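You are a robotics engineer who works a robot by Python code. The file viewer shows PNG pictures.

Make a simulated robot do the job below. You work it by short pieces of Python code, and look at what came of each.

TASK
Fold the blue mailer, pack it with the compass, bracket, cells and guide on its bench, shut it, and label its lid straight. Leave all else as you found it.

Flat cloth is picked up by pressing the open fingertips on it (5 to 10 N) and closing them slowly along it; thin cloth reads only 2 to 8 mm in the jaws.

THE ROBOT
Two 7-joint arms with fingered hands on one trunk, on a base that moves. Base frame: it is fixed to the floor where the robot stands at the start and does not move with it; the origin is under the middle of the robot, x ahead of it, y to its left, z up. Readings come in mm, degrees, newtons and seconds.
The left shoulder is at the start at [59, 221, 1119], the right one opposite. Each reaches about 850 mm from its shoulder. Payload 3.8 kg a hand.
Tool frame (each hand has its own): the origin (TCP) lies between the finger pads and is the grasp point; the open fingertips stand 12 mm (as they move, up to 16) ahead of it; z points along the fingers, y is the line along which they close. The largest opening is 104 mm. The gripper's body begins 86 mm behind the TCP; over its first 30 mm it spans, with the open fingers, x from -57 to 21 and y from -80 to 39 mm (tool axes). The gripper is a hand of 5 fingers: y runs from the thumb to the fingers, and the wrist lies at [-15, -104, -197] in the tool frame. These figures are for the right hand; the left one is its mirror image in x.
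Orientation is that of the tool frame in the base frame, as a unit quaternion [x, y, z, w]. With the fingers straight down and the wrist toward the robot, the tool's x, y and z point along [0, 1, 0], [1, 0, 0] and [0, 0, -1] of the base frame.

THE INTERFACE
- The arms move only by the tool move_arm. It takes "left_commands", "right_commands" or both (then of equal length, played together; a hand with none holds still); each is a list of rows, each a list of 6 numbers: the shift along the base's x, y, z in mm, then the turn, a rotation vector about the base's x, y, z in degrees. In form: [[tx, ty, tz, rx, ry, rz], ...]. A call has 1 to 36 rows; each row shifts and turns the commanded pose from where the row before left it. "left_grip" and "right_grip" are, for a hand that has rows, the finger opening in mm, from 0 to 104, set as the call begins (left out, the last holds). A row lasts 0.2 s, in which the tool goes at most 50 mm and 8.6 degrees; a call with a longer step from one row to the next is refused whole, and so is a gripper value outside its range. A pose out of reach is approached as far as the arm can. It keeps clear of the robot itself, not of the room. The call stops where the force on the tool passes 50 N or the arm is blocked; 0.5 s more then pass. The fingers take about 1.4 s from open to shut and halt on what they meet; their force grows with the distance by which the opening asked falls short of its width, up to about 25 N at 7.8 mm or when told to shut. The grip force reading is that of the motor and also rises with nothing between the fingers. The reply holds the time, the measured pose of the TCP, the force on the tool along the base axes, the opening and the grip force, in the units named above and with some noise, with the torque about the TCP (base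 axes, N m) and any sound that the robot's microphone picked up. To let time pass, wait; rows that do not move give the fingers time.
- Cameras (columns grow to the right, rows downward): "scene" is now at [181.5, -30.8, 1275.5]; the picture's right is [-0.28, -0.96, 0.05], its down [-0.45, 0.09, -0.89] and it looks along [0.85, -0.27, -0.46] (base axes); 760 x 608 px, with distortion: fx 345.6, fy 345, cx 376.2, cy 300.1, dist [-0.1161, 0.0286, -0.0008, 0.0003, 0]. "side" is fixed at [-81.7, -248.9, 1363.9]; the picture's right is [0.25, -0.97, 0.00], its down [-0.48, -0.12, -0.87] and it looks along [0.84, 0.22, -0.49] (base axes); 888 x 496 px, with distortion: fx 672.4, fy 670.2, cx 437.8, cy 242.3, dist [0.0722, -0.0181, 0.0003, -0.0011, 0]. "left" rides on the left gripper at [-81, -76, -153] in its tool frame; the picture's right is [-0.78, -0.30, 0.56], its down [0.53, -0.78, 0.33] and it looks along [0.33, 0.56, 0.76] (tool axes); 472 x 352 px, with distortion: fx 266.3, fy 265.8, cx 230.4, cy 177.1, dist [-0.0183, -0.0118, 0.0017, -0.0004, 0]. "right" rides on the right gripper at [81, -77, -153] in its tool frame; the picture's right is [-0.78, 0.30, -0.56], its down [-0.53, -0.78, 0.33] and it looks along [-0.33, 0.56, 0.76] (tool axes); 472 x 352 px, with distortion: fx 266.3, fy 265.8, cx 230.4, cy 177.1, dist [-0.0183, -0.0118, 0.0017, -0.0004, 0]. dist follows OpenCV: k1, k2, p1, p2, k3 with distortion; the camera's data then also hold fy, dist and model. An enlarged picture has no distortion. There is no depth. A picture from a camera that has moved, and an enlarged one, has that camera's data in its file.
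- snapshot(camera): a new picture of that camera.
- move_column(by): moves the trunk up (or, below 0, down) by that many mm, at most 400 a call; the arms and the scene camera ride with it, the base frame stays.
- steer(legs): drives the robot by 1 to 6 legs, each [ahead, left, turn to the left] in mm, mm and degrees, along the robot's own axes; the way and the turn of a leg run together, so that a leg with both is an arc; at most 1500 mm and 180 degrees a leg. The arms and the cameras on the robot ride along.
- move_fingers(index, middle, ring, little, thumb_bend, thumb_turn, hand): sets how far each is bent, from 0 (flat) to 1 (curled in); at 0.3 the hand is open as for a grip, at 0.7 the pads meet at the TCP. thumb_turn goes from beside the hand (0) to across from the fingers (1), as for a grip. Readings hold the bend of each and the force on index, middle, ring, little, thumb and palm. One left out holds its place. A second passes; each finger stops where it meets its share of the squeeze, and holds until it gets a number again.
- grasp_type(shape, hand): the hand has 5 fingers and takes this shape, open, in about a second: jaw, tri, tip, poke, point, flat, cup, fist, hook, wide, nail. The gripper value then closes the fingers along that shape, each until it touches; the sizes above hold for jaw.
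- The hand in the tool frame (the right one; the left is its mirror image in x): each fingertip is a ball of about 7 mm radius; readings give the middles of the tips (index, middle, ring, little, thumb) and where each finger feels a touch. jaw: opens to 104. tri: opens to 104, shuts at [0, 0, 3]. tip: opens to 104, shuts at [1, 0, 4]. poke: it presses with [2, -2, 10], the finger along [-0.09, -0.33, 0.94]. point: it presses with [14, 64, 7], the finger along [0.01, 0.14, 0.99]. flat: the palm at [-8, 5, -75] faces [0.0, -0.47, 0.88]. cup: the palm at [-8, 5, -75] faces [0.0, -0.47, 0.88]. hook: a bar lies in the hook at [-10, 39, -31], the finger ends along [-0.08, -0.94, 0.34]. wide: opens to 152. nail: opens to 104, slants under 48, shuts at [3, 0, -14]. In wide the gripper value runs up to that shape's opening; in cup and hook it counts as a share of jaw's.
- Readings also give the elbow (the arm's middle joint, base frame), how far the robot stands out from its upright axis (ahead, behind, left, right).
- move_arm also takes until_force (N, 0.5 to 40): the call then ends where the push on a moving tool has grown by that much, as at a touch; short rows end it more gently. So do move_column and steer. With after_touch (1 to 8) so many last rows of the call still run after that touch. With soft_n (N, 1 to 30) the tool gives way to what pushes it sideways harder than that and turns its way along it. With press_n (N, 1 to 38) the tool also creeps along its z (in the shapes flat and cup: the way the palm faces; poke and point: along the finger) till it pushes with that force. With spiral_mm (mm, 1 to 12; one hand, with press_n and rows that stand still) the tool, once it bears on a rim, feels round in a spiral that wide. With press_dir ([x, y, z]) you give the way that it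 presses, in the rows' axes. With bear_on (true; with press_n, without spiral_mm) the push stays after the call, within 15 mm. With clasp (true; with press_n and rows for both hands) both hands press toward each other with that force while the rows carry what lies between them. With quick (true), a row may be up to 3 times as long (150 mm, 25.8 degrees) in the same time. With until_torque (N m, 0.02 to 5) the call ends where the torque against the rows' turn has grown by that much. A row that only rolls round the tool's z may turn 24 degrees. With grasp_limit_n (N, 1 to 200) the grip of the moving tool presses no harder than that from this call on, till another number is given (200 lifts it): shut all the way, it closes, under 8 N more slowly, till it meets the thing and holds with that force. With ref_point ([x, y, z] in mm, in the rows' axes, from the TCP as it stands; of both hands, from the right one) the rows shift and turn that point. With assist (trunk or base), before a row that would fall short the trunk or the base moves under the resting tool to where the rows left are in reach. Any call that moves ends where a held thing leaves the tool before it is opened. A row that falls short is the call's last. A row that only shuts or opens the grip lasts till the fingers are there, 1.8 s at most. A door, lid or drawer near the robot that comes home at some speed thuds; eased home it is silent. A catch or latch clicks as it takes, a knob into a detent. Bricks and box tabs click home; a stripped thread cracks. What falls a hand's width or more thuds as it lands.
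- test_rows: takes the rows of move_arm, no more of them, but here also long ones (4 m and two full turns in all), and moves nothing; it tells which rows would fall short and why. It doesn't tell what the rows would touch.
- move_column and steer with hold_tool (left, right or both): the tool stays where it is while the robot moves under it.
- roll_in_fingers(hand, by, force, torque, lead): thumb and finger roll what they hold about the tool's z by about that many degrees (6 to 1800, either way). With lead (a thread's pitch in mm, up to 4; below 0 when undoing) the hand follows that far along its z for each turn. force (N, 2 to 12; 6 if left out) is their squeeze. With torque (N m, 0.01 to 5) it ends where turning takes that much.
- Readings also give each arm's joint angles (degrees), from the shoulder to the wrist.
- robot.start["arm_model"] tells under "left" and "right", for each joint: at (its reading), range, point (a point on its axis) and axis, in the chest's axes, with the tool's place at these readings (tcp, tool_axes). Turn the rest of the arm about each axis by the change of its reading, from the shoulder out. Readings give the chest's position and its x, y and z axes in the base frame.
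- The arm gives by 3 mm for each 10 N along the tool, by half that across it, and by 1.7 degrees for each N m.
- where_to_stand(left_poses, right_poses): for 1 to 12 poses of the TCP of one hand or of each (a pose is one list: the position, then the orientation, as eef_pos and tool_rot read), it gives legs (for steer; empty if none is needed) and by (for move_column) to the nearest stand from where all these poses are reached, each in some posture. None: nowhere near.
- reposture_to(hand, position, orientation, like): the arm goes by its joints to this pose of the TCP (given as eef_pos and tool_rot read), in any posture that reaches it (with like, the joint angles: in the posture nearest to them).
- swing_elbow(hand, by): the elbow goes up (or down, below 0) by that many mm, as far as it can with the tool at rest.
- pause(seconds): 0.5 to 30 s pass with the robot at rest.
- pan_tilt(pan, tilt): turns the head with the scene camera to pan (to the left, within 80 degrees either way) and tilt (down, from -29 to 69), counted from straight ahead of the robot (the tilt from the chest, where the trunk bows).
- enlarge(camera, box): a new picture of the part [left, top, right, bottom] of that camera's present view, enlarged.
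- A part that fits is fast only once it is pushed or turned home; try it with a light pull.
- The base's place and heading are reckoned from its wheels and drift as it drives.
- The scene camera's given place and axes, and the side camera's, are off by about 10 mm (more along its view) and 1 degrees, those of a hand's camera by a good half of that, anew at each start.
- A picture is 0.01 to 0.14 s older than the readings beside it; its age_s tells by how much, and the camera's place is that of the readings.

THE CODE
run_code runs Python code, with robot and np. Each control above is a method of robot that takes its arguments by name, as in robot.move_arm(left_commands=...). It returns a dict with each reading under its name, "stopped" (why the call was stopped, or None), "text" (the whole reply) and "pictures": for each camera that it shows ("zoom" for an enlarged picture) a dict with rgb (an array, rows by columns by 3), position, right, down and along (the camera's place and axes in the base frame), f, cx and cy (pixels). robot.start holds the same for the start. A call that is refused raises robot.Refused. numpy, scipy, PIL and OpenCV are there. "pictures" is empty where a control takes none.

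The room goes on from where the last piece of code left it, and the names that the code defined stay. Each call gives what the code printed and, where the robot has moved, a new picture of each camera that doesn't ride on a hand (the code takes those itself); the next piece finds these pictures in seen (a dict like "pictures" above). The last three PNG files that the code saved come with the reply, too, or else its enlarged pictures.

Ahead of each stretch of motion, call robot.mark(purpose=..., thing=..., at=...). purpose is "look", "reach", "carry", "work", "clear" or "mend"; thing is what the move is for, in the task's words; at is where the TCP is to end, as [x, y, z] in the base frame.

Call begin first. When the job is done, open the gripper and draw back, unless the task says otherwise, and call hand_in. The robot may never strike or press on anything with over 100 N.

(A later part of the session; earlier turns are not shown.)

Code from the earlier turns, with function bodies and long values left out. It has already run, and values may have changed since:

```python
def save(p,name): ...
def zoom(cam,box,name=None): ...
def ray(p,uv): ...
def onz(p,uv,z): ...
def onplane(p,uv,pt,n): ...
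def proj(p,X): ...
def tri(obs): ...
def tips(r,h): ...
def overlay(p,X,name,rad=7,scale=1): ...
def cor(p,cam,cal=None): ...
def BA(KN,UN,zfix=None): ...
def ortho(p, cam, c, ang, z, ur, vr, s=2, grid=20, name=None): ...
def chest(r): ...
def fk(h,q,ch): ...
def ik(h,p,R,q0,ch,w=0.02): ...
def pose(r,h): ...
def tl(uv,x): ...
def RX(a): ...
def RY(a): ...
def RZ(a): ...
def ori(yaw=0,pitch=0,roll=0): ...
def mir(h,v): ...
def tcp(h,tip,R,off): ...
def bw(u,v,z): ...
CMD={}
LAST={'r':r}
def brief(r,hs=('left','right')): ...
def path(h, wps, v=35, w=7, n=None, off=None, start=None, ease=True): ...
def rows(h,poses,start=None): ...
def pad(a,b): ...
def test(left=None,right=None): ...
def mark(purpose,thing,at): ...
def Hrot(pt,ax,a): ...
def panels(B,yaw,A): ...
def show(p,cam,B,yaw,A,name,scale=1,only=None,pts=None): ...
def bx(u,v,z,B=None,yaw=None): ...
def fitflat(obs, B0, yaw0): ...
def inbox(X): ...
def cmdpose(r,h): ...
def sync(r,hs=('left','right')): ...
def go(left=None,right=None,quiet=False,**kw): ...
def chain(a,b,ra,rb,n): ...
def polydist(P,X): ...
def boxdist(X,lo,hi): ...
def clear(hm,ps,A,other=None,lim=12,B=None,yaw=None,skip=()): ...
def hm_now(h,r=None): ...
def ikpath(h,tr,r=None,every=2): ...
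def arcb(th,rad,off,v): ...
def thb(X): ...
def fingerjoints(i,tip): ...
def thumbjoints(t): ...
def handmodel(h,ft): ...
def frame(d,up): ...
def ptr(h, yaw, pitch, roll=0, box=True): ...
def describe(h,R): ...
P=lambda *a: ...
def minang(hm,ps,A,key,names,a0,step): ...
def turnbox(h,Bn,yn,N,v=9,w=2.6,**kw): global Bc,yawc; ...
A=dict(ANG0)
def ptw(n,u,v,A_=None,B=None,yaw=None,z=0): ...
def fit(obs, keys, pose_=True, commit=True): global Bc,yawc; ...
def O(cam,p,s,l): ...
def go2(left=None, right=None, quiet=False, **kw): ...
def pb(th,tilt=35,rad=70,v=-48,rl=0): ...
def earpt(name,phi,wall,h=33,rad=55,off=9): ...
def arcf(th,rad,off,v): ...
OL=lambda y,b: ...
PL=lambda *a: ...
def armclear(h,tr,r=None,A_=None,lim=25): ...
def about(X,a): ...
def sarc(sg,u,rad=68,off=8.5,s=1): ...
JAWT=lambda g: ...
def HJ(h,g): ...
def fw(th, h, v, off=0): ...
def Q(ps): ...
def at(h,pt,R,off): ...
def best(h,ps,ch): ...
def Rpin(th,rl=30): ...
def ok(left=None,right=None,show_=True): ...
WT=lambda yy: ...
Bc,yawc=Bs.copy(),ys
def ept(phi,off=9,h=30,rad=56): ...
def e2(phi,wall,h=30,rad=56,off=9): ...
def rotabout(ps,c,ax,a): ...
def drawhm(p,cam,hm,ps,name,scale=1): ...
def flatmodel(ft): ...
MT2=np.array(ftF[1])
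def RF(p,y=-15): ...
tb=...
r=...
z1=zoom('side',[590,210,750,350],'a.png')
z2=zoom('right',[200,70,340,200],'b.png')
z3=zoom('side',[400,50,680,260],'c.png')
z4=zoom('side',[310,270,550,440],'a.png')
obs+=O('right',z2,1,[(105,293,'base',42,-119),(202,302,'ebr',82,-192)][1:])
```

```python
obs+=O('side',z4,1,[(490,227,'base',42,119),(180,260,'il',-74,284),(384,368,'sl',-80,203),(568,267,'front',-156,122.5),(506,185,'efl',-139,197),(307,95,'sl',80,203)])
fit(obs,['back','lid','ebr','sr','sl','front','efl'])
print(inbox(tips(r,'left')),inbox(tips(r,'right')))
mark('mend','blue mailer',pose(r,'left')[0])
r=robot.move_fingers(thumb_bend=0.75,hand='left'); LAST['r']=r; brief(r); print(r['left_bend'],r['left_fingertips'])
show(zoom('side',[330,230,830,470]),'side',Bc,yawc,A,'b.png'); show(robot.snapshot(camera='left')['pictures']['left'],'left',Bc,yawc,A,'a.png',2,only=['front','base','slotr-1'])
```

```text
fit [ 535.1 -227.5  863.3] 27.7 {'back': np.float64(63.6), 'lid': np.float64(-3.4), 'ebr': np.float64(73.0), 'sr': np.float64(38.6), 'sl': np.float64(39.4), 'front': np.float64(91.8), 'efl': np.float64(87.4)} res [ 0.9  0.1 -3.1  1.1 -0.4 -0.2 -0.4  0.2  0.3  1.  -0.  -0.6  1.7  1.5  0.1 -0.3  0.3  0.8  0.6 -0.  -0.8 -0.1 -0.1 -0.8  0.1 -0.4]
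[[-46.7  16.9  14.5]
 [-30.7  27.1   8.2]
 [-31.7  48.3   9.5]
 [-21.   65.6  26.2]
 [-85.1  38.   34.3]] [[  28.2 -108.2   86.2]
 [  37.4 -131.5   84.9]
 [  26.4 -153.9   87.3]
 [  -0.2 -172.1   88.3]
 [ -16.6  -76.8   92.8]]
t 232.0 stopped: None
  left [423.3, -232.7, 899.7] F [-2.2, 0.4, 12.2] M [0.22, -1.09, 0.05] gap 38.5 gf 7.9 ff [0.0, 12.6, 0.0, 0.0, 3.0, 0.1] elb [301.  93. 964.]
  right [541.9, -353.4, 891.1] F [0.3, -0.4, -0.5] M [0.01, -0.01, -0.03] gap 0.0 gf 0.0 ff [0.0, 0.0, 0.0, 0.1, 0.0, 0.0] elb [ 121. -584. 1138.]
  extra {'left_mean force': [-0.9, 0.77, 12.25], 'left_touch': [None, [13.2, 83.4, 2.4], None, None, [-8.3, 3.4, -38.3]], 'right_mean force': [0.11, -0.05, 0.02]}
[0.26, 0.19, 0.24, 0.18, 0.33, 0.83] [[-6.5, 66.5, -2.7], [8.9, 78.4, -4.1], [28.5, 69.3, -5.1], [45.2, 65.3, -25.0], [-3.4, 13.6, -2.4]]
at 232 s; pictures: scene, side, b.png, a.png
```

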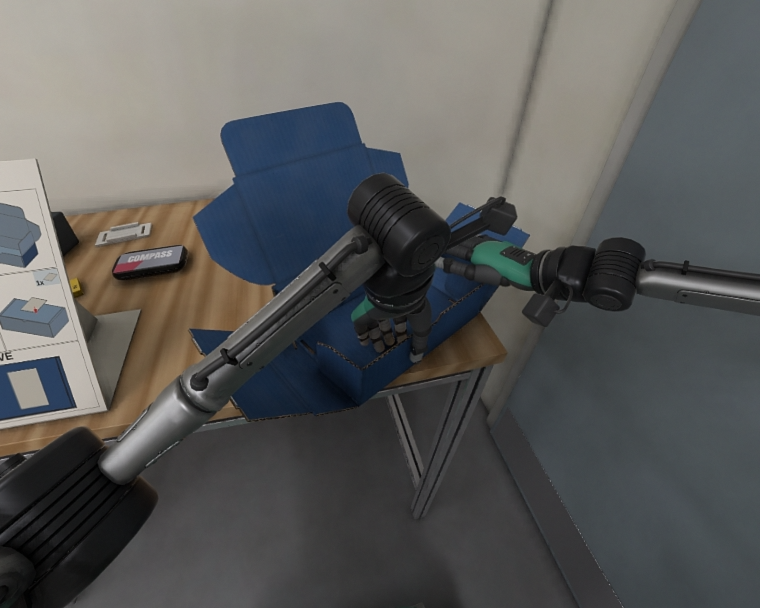

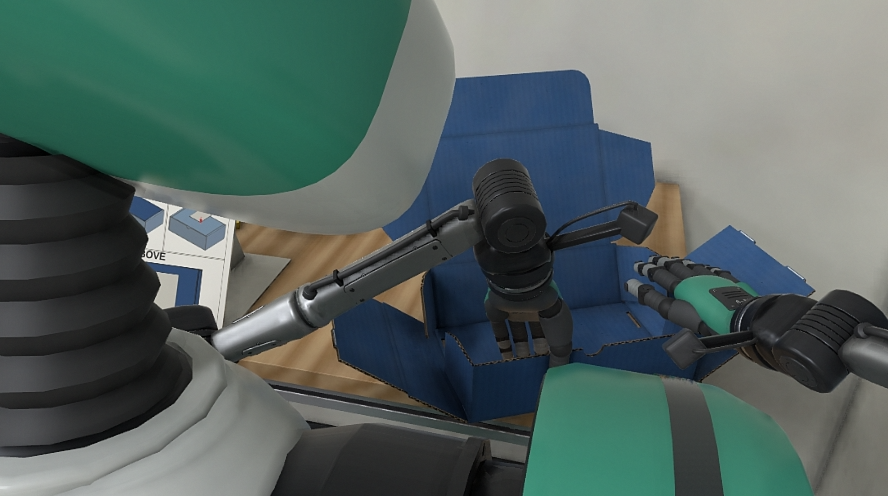

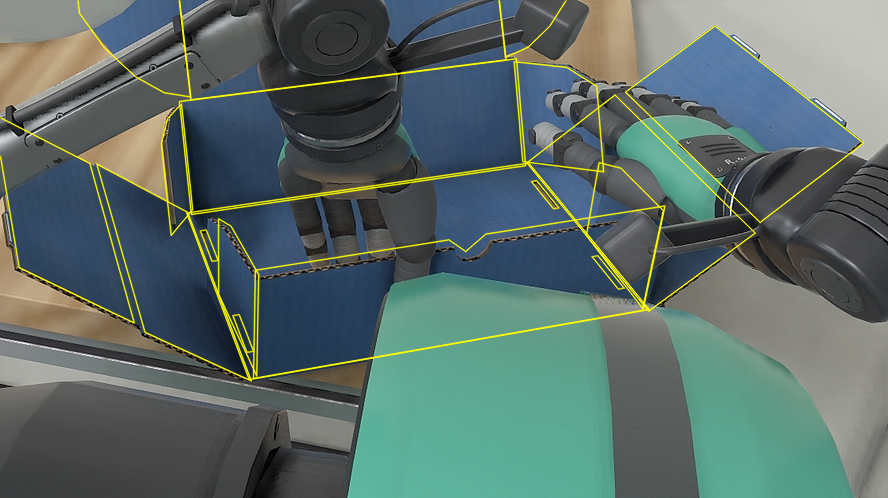

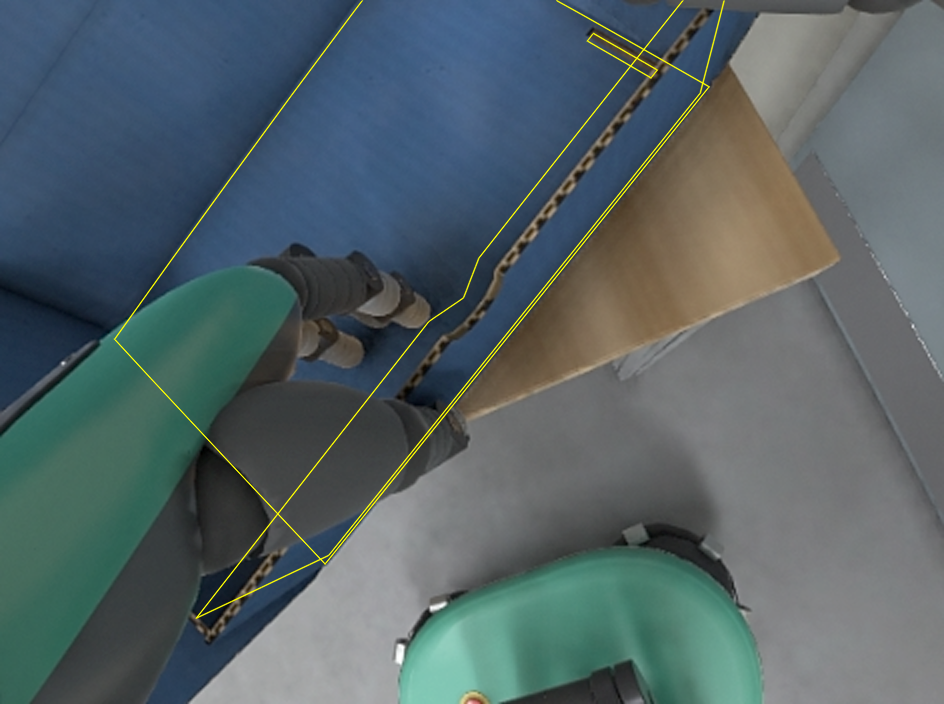

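```python
A.update(front=88); ftF=[list(t) for t in r['right_fingertips']]; HF=flatmodel(ftF); MT2=np.array(ftF[1]); OTH=hm_now('left'); sync(r,['right'])
ta=path('right',[(bx(42,-132,97),RF(-22,-2)),(bx(66,-135,100),RF(-21,2)),(bx(77,-136,93),RF(-20,3)),(bx(75,-136,87.5),RF(-20,3)),(bx(68,-136,86.5),RF(-20,2))],v=9,w=3,off=MT2)
a=63.6
for i,ps in enumerate(ta):
    a=minang(HF,ps,A,'back',['ebr'],a,.5)
    print(i,np.round(inbox(ps[0]+ps[1]@MT2)),a,clear(HF,ps,{**A,'back':a},OTH,lim=25))
if ok(right=ta):
    mark('mend','blue mailer',ta[-1][0]); r=go2(right=ta); print(inbox(tips(r,'right')),r['right_fingertips'],r['left_fingertips'][4])
    pr=pose(r,'right'); print([None if t is None else np.round(inbox(pr[0]+pr[1]@t),1) for t in (r.get('right_touch') or [])])
    z1=zoom('side',[590,210,750,350]); show(z1,'side',Bc,yawc,{**A,'back':71},'a.png',only=['ebr','back','slotr1'],pts=tips(r,'right')[:3])
    show(zoom('right',[180,50,340,200]),'right',Bc,yawc,{**A,'back':71},'b.png',2,only=['ebr','back','slotr1'],pts=tips(r,'right')[:3])
```

```text
0 [  38. -131.   89.] 63.6 front:thumb13 efr:thumb23 ebr:middleD6
1 [  41. -132.   96.] 63.6 front:thumb20 ebr:middleD9
2 [  48. -133.   99.] 63.6 front:thumb23 ebr:middleD9
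3 [  57. -134.  100.] 63.6 ebr:middleD8
4 [  65. -135.  100.] 63.6 ebr:middleD8
5 [  73. -136.   98.] 63.6 ebr:middleD6 other:cam25
6 [  77. -136.   91.] 63.6 front:thumb23 efr:thumb23 ebr:middleD0
7 [  72. -136.   87.] 71.6 front:thumb18 efr:thumb19 ebr:middleD0
8 [  68. -136.   87.] 73.1 front:thumb18 efr:thumb19 ebr:middleD0
9 rows: every row is in reach
t 234.3 stopped: None
  left [423.2, -232.7, 899.7] F [-0.7, 0.9, 12.0] M [0.28, -1.1, 0.08] gap 38.4 gf 8.0 ff [0.0, 13.2, 0.0, 0.0, 2.9, 0.0] elb [301.  93. 964.]
  right [572.7, -351.4, 895.3] F [-0.9, -1.1, -0.3] M [-0.03, -0.01, -0.01] gap 0.0 gf 0.0 ff [0.0, 0.1, 0.1, 0.0, 0.0, 0.0] elb [ 161. -569. 1174.]
  extra {'left_touch': [None, [13.6, 83.1, 2.6], None, None, [-8.0, 4.4, -37.6]], "right joints allow a turn about the tool's z of": [0.0, 0.0]}
[[  57.7 -112.5   87.8]
 [  67.5 -134.3   87.2]
 [  60.5 -158.1   89.2]
 [  35.7 -178.8   91.1]
 [  10.2  -85.6   95.7]] [[11.8, 96.7, -24.2], [-10.4, 105.0, -20.5], [-33.9, 98.3, -25.0], [-53.8, 75.1, -35.5], [40.2, 55.7, -47.6]] [-3.4, 13.6, -2.4]
[]
at 234 s; pictures: scene, side, a.png, b.png
```

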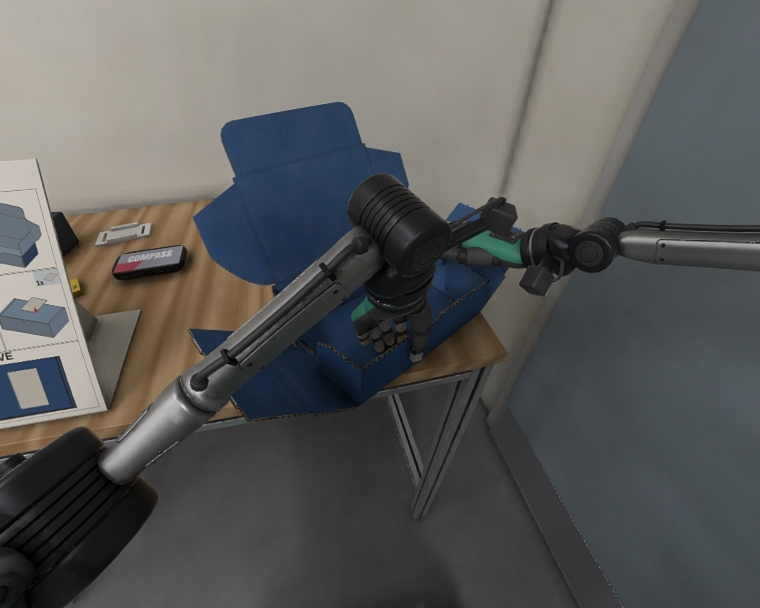

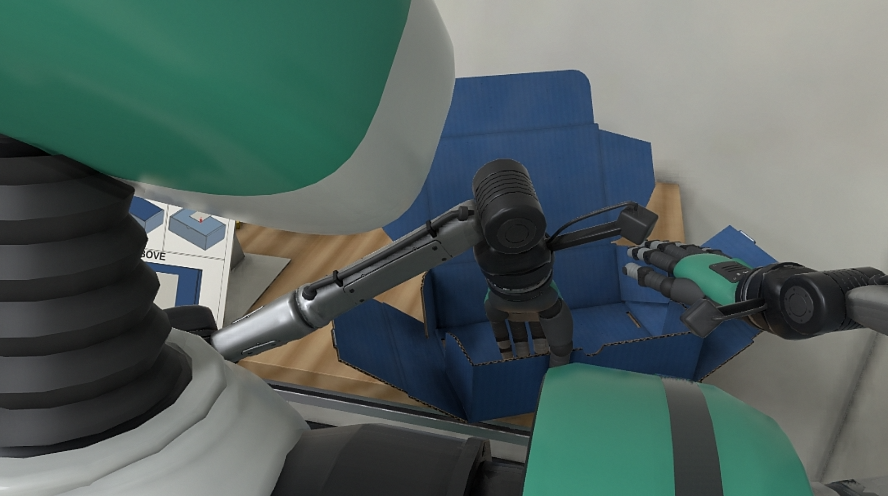

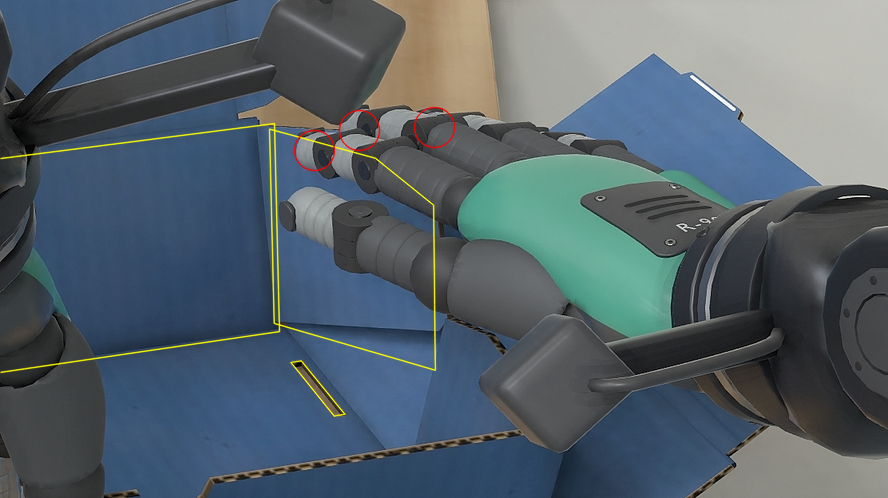

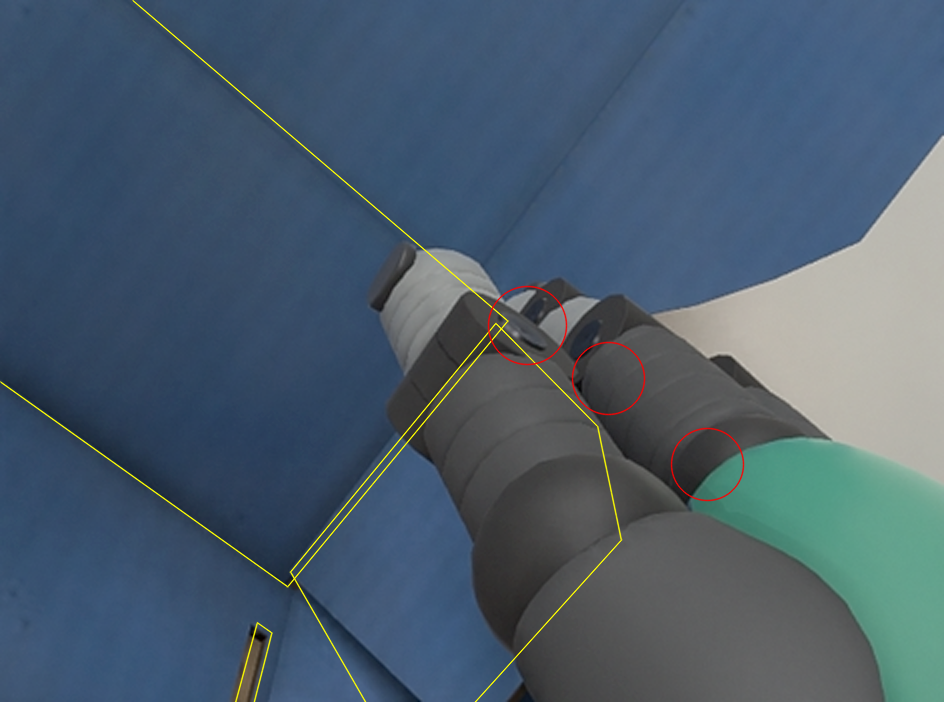

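```python
zA=zoom('side',[625,220,705,290]); show(zA,'side',Bc,yawc,A,'a.png',only=['ebr','back','slotr1'])
zB=zoom('right',[210,130,300,240]); show(zB,'right',Bc,yawc,A,'b.png',2,only=['ebr','back','slotr1'])
zC=zoom('scene',[400,215,500,295]); show(zC,'scene',Bc,yawc,A,'c.png',only=['ebr','back','slotr1'])
```

```text
at 234 s; pictures: a.png, b.png, c.png
```

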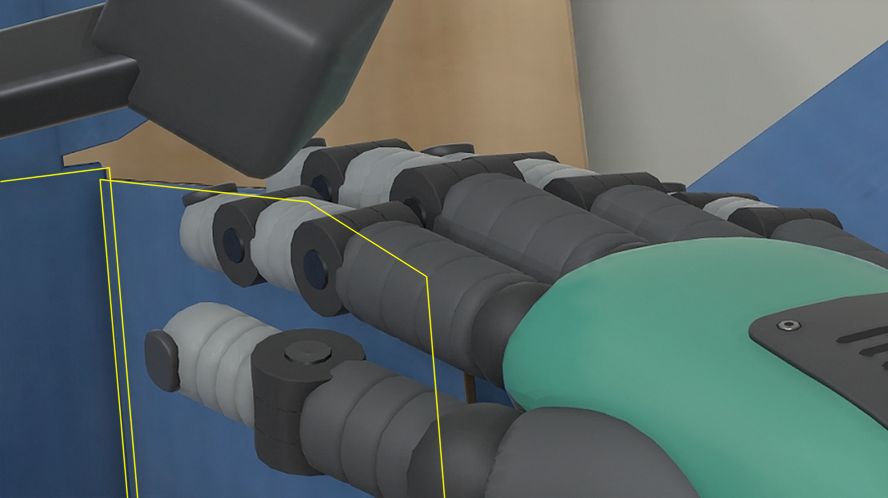

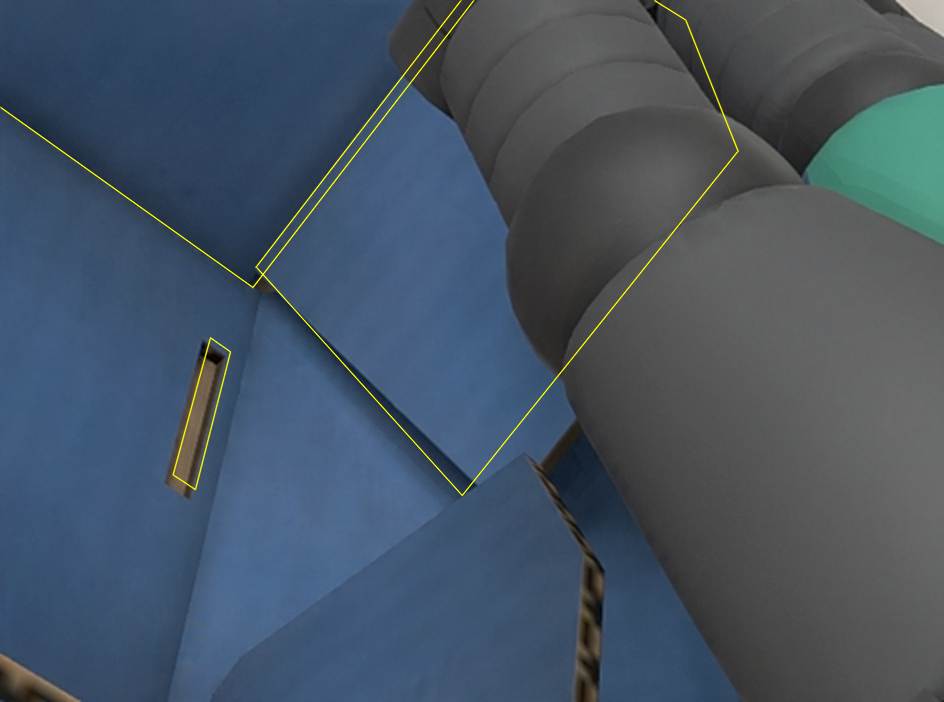

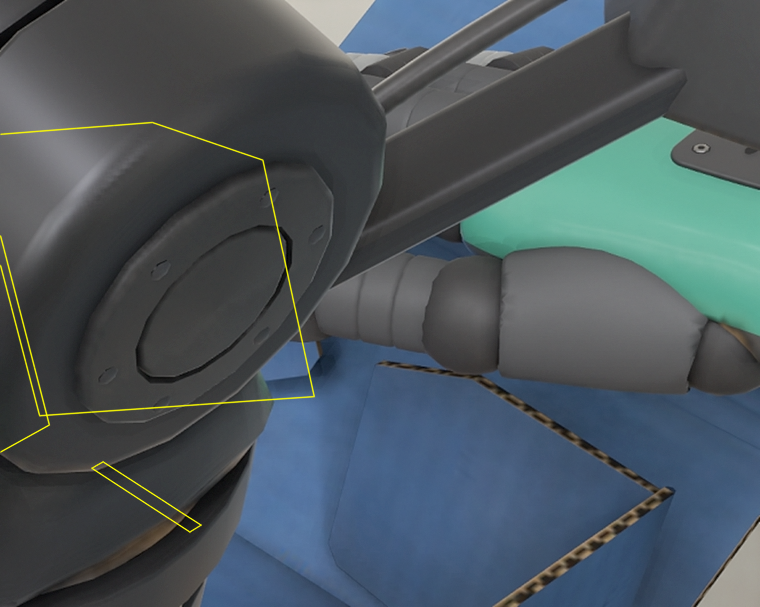

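```python
def edgeres(p,cam,uv,a,b):
    q=cor(p,cam); v=ray(q,uv)[0]; d=b-a; n=np.cross(v,d); n/=np.linalg.norm(n); return (a-q['position'])@n
for phi in(66,68,70,72):
    Ax={**A,'ebr':phi}; a_,b_=ptw('ebr',90,-197,Ax,z=-1.5),ptw('ebr',139,-197,Ax,z=-1.5)
    print(phi,round(edgeres(zA,'side',(470,388),a_,b_),1),round(edgeres(zB,'right',((562+7)/2,450/2),a_,b_),1),
      round(edgeres(z1,'side',(290,330),a_,b_),1) if 0 else '',round(edgeres(zA,'side',(200,185),ptw('ebr',154,-125,Ax,z=-1.5),ptw('ebr',151,-172,Ax,z=-1.5)),1))
def contact(ps,th,phi):
    Ax={**A,'back':th,'ebr':phi}; E=[ptw('ebr',u,v,Ax,z=-1.5) for u,v in[(154,-122.5),(151,-172),(139,-197)]]
    Pn=np.vstack([np.linspace(E[0],E[1],50),np.linspace(E[1],E[2],26)[1:]]); out=[]
    for k,nm in enumerate('imr'):
        J=fingerjoints(k,ftF[k]); C=np.vstack([np.linspace(J[1],J[2],27),np.linspace(J[2],J[3],22)]); rad=np.r_[np.linspace(9,8,27),np.linspace(8,7,22)]
        X=ps[0]+C@ps[1].T; D=np.linalg.norm(X[:,None]-Pn[None],axis=2)-rad[:,None]; i,j=np.unravel_index(D.argmin(),D.shape)
        n=(Pn[j]-X[i]); n/=np.linalg.norm(n); T=panels(Bc,yawc,Ax)['ebr'][1]
        out.append((D.min(),nm,48-i,j,np.degrees(np.arcsin(n@T[:3,2]))))
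    o=min(out); return 'gap %.1f %s behindtip %d r %d inward %.0f'%o
for y,p in[(-8,-20),(-14,-22),(-16,-24)]:
  for dv in(-4,0,4):
    c=inbox(ptw('ebr',151.6,-122.5-42,{**A,'ebr':69},z=-1.5)); t=c+[9*np.cos(np.radians(y)),9*np.sin(np.radians(y))+dv,6]
    ps=at('right',bx(*t),RF(p,y),MT2); print(y,p,dv,np.round(t),contact(ps,63.6,69),clear(HF,ps,A,OTH,lim=20,skip=('ebr',)))
```

```text
66 1.3 -0.1  -0.1
68 -0.3 -1.8  0.0
70 -1.9 -3.5  0.2
72 -3.6 -5.3  0.3
-8 -20 -4 [  85. -143.   87.] gap 0.7 m behindtip 14 r 49 inward 1 other:cam14
-8 -20 0 [  85. -139.   87.] gap 1.1 m behindtip 11 r 46 inward -14 other:cam13
-8 -20 4 [  85. -135.   87.] gap 2.0 m behindtip 3 r 38 inward -13 other:cam13
-14 -22 -4 [  85. -144.   87.] gap 0.2 m behindtip 14 r 49 inward -2 other:cam9
-14 -22 0 [  85. -140.   87.] gap 0.8 m behindtip 11 r 46 inward -16 other:cam5
-14 -22 4 [  85. -136.   87.] gap 1.7 m behindtip 4 r 39 inward -14 other:cam1
-16 -24 -4 [  85. -144.   87.] gap -0.3 m behindtip 14 r 49 inward -3 front:palm17 other:cam1
-16 -24 0 [  85. -140.   87.] gap 0.4 m behindtip 11 r 46 inward -17 front:palm17 other:cam-2
-16 -24 4 [  85. -136.   87.] gap 1.5 m behindtip 5 r 40 inward -17 front:palm17 other:cam-6
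at 234 s; pictures: none, as the robot has not moved
```

```python
A['ebr']=68; y,p=-10,-21
def vtx(th,phi): return inbox(ptw('ebr',151,-172,{**A,'back':th,'ebr':phi},z=-1.5))
def tipfor(th,phi,y,dz=4.5,b=14,dv=0): return vtx(th,phi)+[b*np.cos(np.radians(y)),b*np.sin(np.radians(y))+dv,dz]
for dv in(-9,-6,-3,0,3,6,9):
    ps=at('right',bx(*tipfor(63.6,68,y,dv=dv)),RF(p,y),MT2); print(dv,contact(ps,63.6,68))
for th,phi in[(70,68),(78,69),(83,77),(86,82)]:
    ps=at('right',bx(*tipfor(th,phi,y)),RF(p-(th-64)*.1,y),MT2); print(th,np.round(tipfor(th,phi,y),1),contact(ps,th,phi),clear(HF,ps,{**A,'back':th,'ebr':phi},OTH,lim=20,skip=('ebr',)))
```

```text
-9 gap 4.5 m behindtip 20 r 56 inward 19
-6 gap 3.1 m behindtip 15 r 51 inward 21
-3 gap 1.7 m behindtip 13 r 49 inward 13
0 gap 1.0 m behindtip 12 r 49 inward -1
3 gap 1.3 m behindtip 11 r 48 inward -16
6 gap 2.0 m behindtip 6 r 43 inward -16
9 gap 2.7 m behindtip 1 r 37 inward -16
70 [  74.3 -143.5   86.4] gap 0.9 m behindtip 12 r 49 inward 2 front:thumb15
78 [  62.6 -142.7   83. ] gap 0.7 m behindtip 11 r 47 inward 8 front:thumb8 efr:thumb17
83 [  53.7 -136.1   80.3] gap 0.1 m behindtip 6 r 42 inward 24 front:thumb3 efr:palm18
86 [  48.9 -131.8   78.2] gap -0.7 m behindtip 2 r 38 inward 35 front:thumb1 efr:palm15
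at 234 s; pictures: none, as the robot has not moved
```

```python
sync(r,['right'])
ta=path('right',[(bx(72,-135,97),RF(-21,0)),(bx(*(tipfor(63.6,68,y,dv=1)+[1,0,9])),RF(p,y)),(bx(*tipfor(63.6,68,y,dz=2.5,dv=1)),RF(p,y)),(bx(*tipfor(69,68,y,dz=1.5,dv=1)),RF(p,y)),(bx(*tipfor(75,69,y,dz=1.5,dv=1)),RF(p-.5,y-2))],v=7,w=3,off=MT2)
for i,ps in enumerate(ta): print(i,np.round(inbox(ps[0]+ps[1]@MT2)),clear(HF,ps,A,OTH,lim=15))
if ok(right=ta):
    mark('mend','blue mailer',ta[-1][0]); r=go2(right=ta); print(inbox(tips(r,'right'))[:3],r['right_fingertips'][1])
    pr=pose(r,'right'); print([None if t is None else np.round(inbox(pr[0]+pr[1]@t),1) for t in (r.get('right_touch') or [])])
    z1=zoom('side',[560,60,800,350]); show(z1,'side',Bc,yawc,{**A,'back':75},'a.png',only=['ebr','back','slotr1','lid','wr'],pts=tips(r,'right')[:3])
    show(zoom('right',[180,50,340,240]),'right',Bc,yawc,{**A,'back':75},'b.png',2,only=['ebr','back','slotr1'],pts=tips(r,'right')[:3])
```

```text
0 [  70. -135.   89.] ebr:middleD0
1 [  71. -135.   95.] ebr:middleD5
2 [  74. -136.   97.] ebr:middleD7
3 [  78. -138.   97.] ebr:middleD7 other:cam11
4 [  81. -140.   97.] ebr:middleD7 other:cam8
5 [  85. -143.   97.] ebr:middleD8 other:cam7
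6 [  84. -143.   90.] ebr:middleD2 other:cam14
7 [  82. -143.   85.] ebr:middleD-4
8 [  75. -142.   84.] front:thumb14 ebr:middleD-7
9 [  70. -142.   82.] front:thumb11 ebr:middleD-7
10 [  67. -142.   82.] front:thumb9 ebr:middleD-8
11 rows: every row is in reach
t 237.8 stopped: None
  left [423.5, -232.6, 899.9] F [0.0, 1.6, 12.9] M [0.27, -1.1, 0.07] gap 37.9 gf 7.5 ff [0.0, 12.9, 0.1, 0.1, 2.4, 0.0] elb [305.  94. 968.]
  right [570.5, -336.1, 889.3] F [0.6, 0.1, 1.5] M [0.06, -0.13, 0.0] gap 0.0 gf 0.0 ff [0.0, 1.4, 0.0, 0.1, 0.0, 0.0] elb [ 161. -573. 1154.]
  extra {'left_touch': [None, [12.4, 82.8, 3.3], None, None, [-8.8, 5.3, -36.5]], 'right_touch': [None, [-9.3, 101.6, -16.7], None, None, None], "right joints allow a turn about the tool's z of": [130.0, -360.0]}
[[  62.1 -117.7   84.5]
 [  66.5 -141.3   84.1]
 [  54.  -162.7   85.6]] [-10.4, 105.0, -20.5]
[None, array([  65. , -139.8,   79.3]), None, None, None]
at 238 s; pictures: scene, side, a.png, b.png
```

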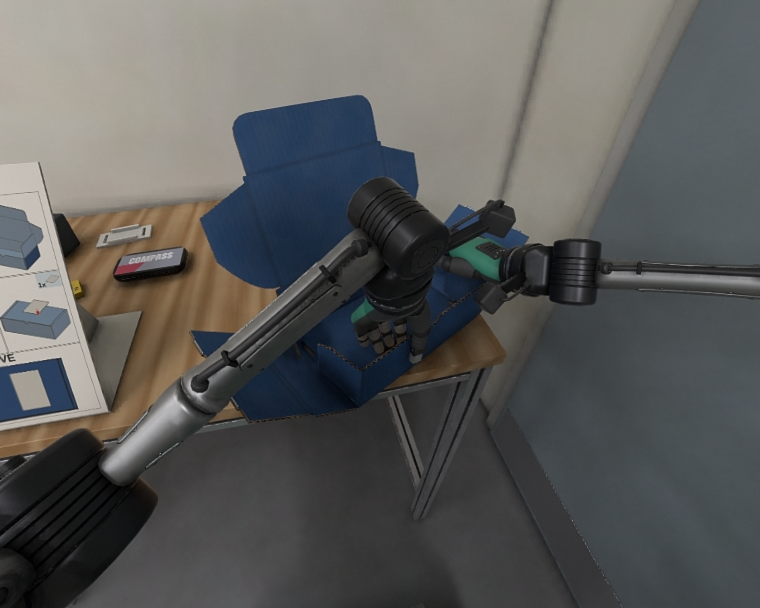

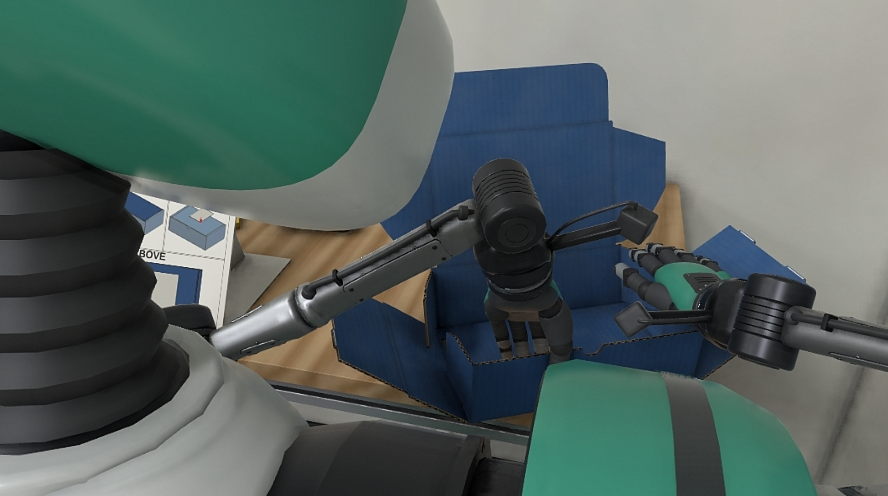

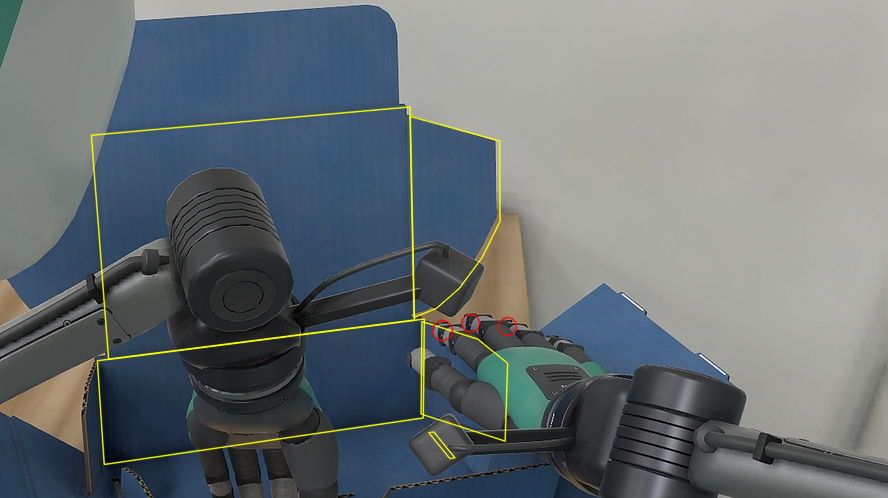

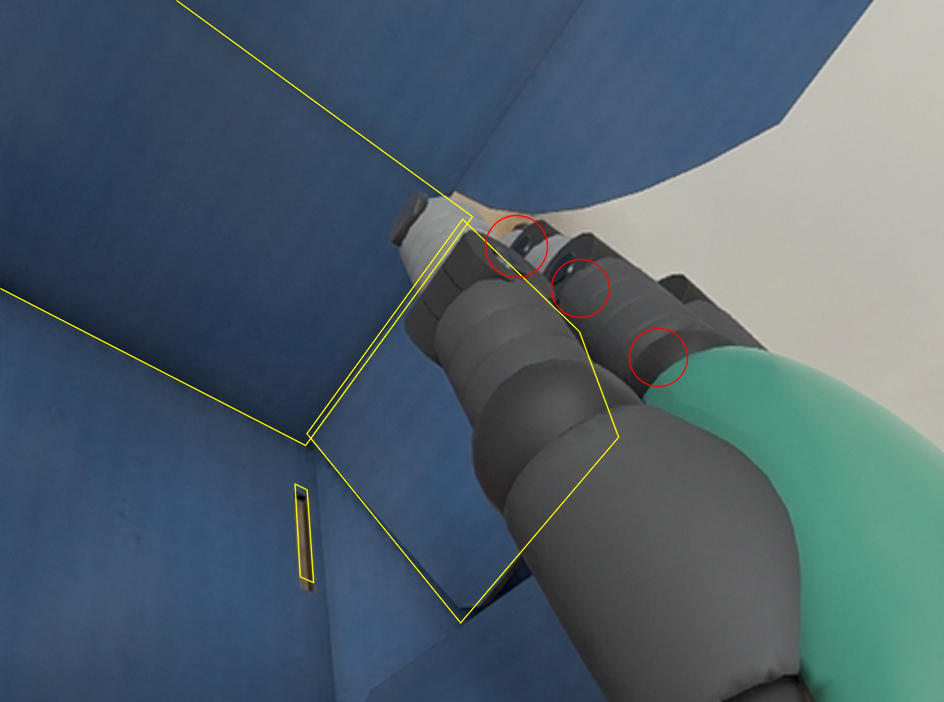

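```python
c0=inbox(CMD['right'][0]+CMD['right'][1]@MT2); print(c0)
tb=path('right',[(bx(*(c0+[-9,1,-2.5])),RF(-21.5,-13)),(bx(*(c0+[-15.5,5,-4.8])),RF(-21.5,-14)),(bx(*(c0+[-20,8.5,-6.5])),RF(-21.5,-15))],v=5,w=3,off=MT2)
for i,ps in enumerate(tb): print(i,np.round(inbox(ps[0]+ps[1]@MT2)),clear(HF,ps,A,OTH,lim=15,skip=('ebr',)))
if ok(right=tb):
    mark('work','blue mailer',tb[-1][0]); r=go2(right=tb); print(inbox(tips(r,'right'))[:3],r['right_fingertips'][1])
    pr=pose(r,'right'); print([None if t is None else np.round(inbox(pr[0]+pr[1]@t),1) for t in (r.get('right_touch') or [])])
    A.update(back=85,ebr=81,ebl=81,lid=-2)
    show(zoom('side',[300,40,830,450]),'side',Bc,yawc,A,'a.png'); show(zoom('scene',[170,80,560,440]),'scene',Bc,yawc,A,'b.png')
```

```text
[  66.8 -141.7   81.5]
0 [  65. -142.   81.] front:thumb8
1 [  62. -142.   80.] front:thumb7
2 [  58. -141.   79.] front:thumb6
3 [  54. -139.   78.] front:thumb4
4 [  51. -136.   77.] front:thumb3
5 [  48. -134.   76.] front:thumb2
6 [  47. -133.   75.] front:thumb1 efr:ringP15
7 rows: every row is in reach
t 240.3 stopped: None
  left [423.5, -232.7, 899.9] F [-0.5, -0.2, 11.8] M [0.25, -1.03, 0.02] gap 37.9 gf 7.9 ff [0.0, 13.0, 0.1, 0.0, 2.3, 0.1] elb [305.  94. 968.]
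  right [547.6, -333.3, 882.2] F [0.4, 1.3, -0.3] M [0.02, 0.01, -0.04] gap 0.0 gf 0.0 ff [0.1, 0.2, 0.0, 0.0, 0.0, 0.0] elb [ 149. -579. 1148.]
  extra {'left_touch': [None, [13.1, 83.0, 4.0], None, None, [-8.0, 6.2, -36.9]], "right joints allow a turn about the tool's z of": [70.0, -250.0]}
[[  43.1 -109.1   76.9]
 [  47.2 -133.    74.3]
 [  32.5 -153.5   78.1]] [-10.3, 105.2, -18.1]
[]
at 241 s; pictures: scene, side, a.png, b.png
```

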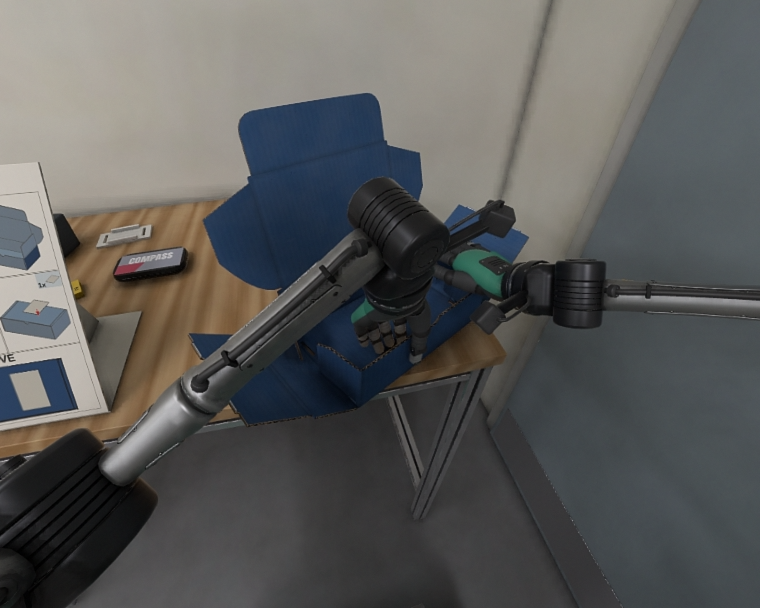

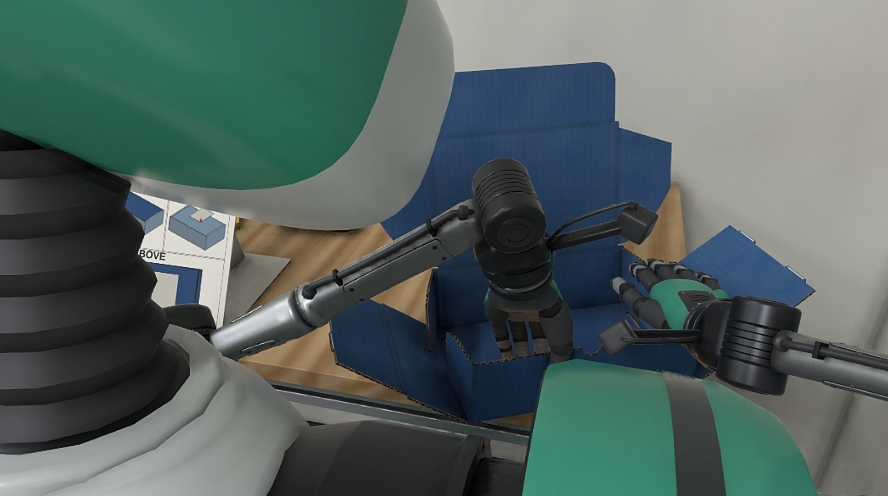

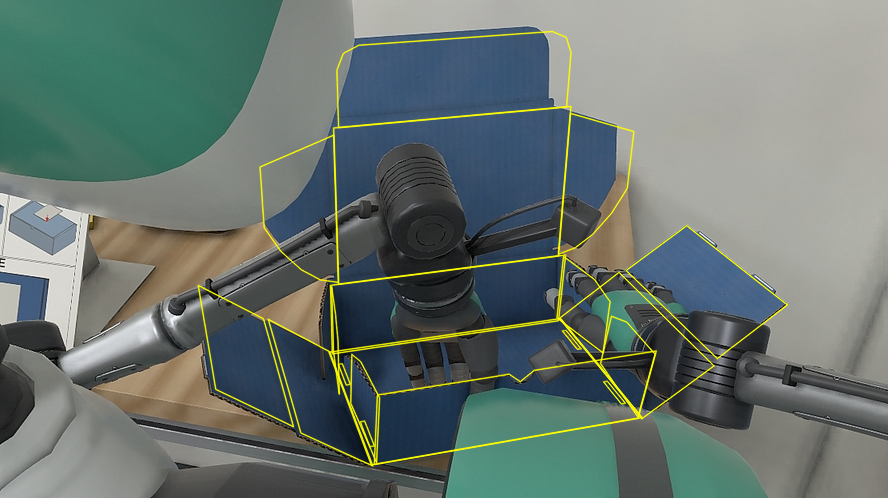

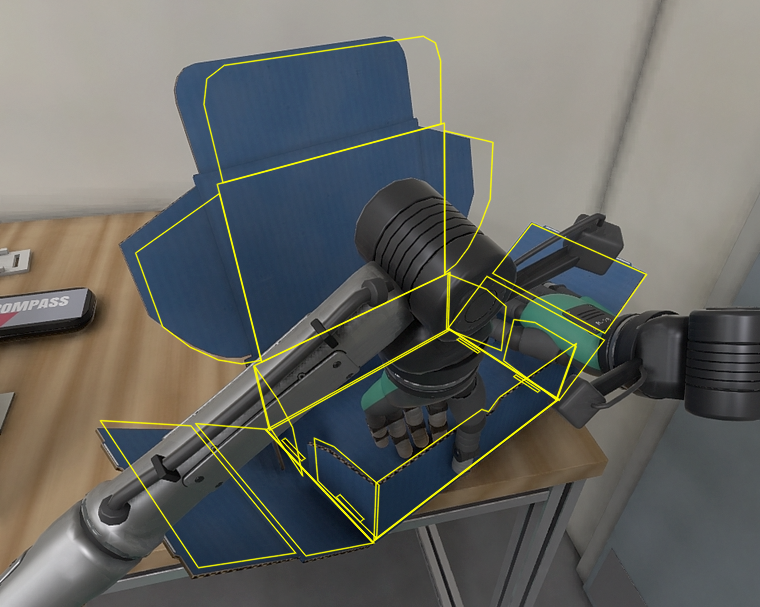

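```python
A.update(back=77,ebr=86,ebl=73,lid=-2,sl=37)
zA=zoom('side',[590,230,720,350]); show(zA,'side',Bc,yawc,A,'a.png',only=['ebr','back','slotr1'],pts=tips(r,'right')[:3])
zB=zoom('right',[160,70,320,270]); show(zB,'right',Bc,yawc,A,'b.png',2,only=['ebr','back','slotr1','efr'],pts=tips(r,'right')[:3])
zC=zoom('side',[380,250,520,380]); show(zC,'side',Bc,yawc,A,'c.png',only=['ebl','back','slotl1','efl','sl'])
```

```text
at 241 s; pictures: a.png, b.png, c.png
```

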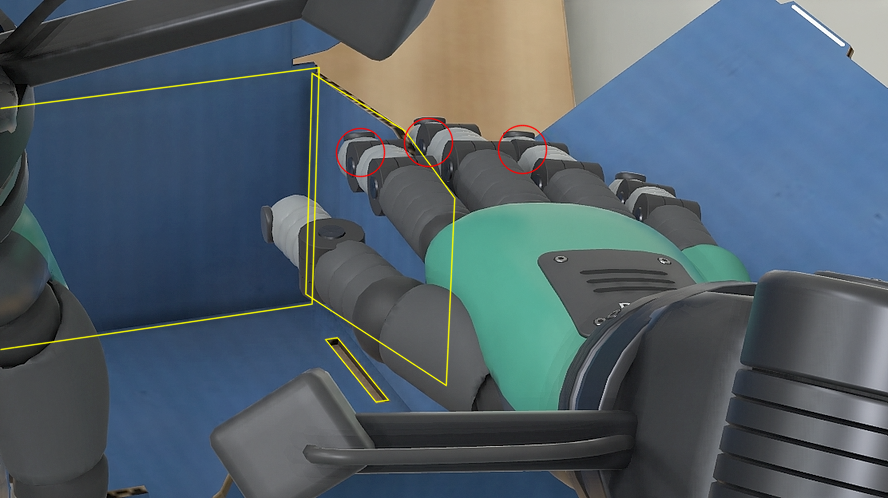

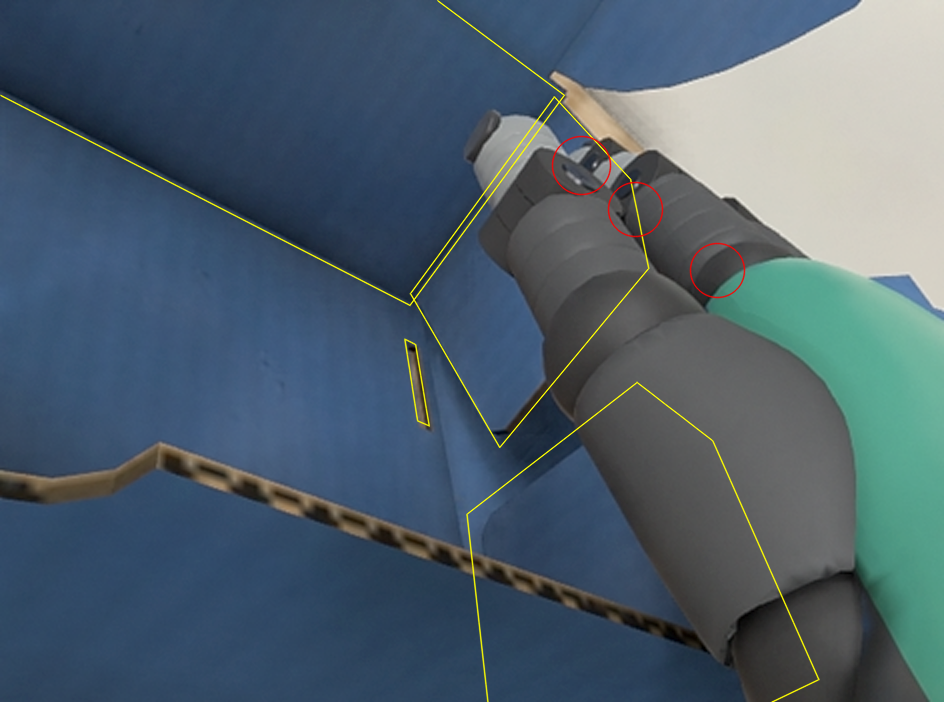

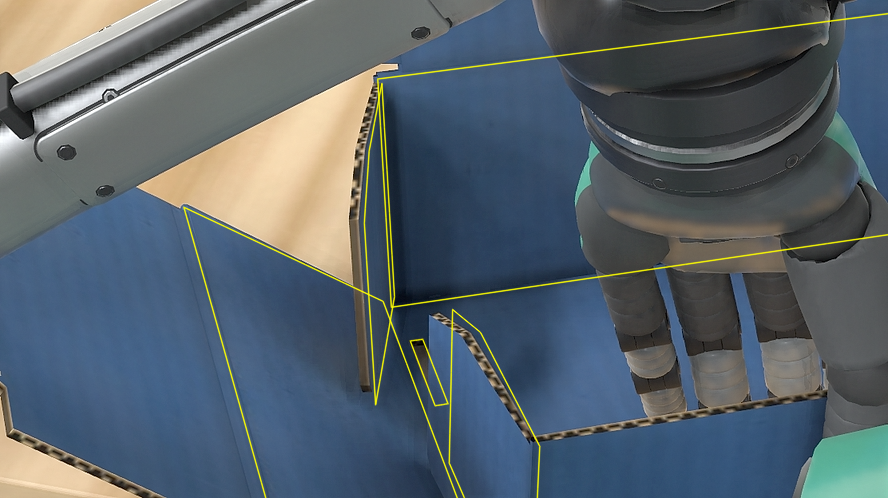

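```python
A.update(back=76,ebl=71,efl=83,sl=36,efr=84)
pv=bx(25,-128,79); axv=RZ(yawc-15)@[0,1,0]
tb=[rotabout(CMD['right'],pv,axv,-a) for a in np.arange(0.5,6.1,0.5)]
print(np.round(inbox(tb[-1][0]+tb[-1][1]@np.array([5,-27,-92.]))),np.round(inbox(CMD['right'][0]+CMD['right'][1]@np.array([5,-27,-92.]))))
if ok(right=tb):
    mark('work','blue mailer',tb[-1][0]); r=go(right=tb,until_force=6); print(inbox(tips(r,'right'))[:3])
    pr=pose(r,'right'); print([None if t is None else np.round(inbox(pr[0]+pr[1]@t),1) for t in (r.get('right_touch') or [])])
    show(zoom('side',[300,40,830,450]),'side',Bc,yawc,A,'a.png'); show(robot.snapshot(camera='right')['pictures']['right'],'right',Bc,yawc,A,'b.png',2,only=['ebr','back','slotr1','efr','front'])
```

```text
[-95. -79.  80.] [-95. -79.  94.]
12 rows: every row is in reach
t 243.6 stopped: None
  left [423.4, -232.5, 899.9] F [0.2, -0.5, 12.6] M [0.27, -1.05, 0.05] gap 37.7 gf 7.9 ff [0.0, 13.0, 0.0, 0.0, 2.4, 0.1] elb [305.  94. 968.]
  right [552.6, -331.5, 874.8] F [0.5, 0.4, 4.8] M [-0.04, 0.3, -0.08] gap 0.0 gf 0.1 ff [0.0, 0.3, 0.0, 0.1, 5.0, 0.0] elb [ 150. -576. 1144.]
  extra {'left_touch': [None, [12.8, 82.1, 3.3], None, None, [-8.2, 5.6, -37.3]], 'right_touch': [None, None, None, None, [12.9, -18.0, -79.0]], "right joints allow a turn about the tool's z of": [70.0, -250.0]}
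[[  42.4 -108.2   77.3]
 [  46.3 -132.5   77. ]
 [  31.6 -152.6   78.7]]
[None, None, None, None, array([-80. , -74.2,  73.5])]
at 244 s; pictures: scene, side, a.png, b.png
```

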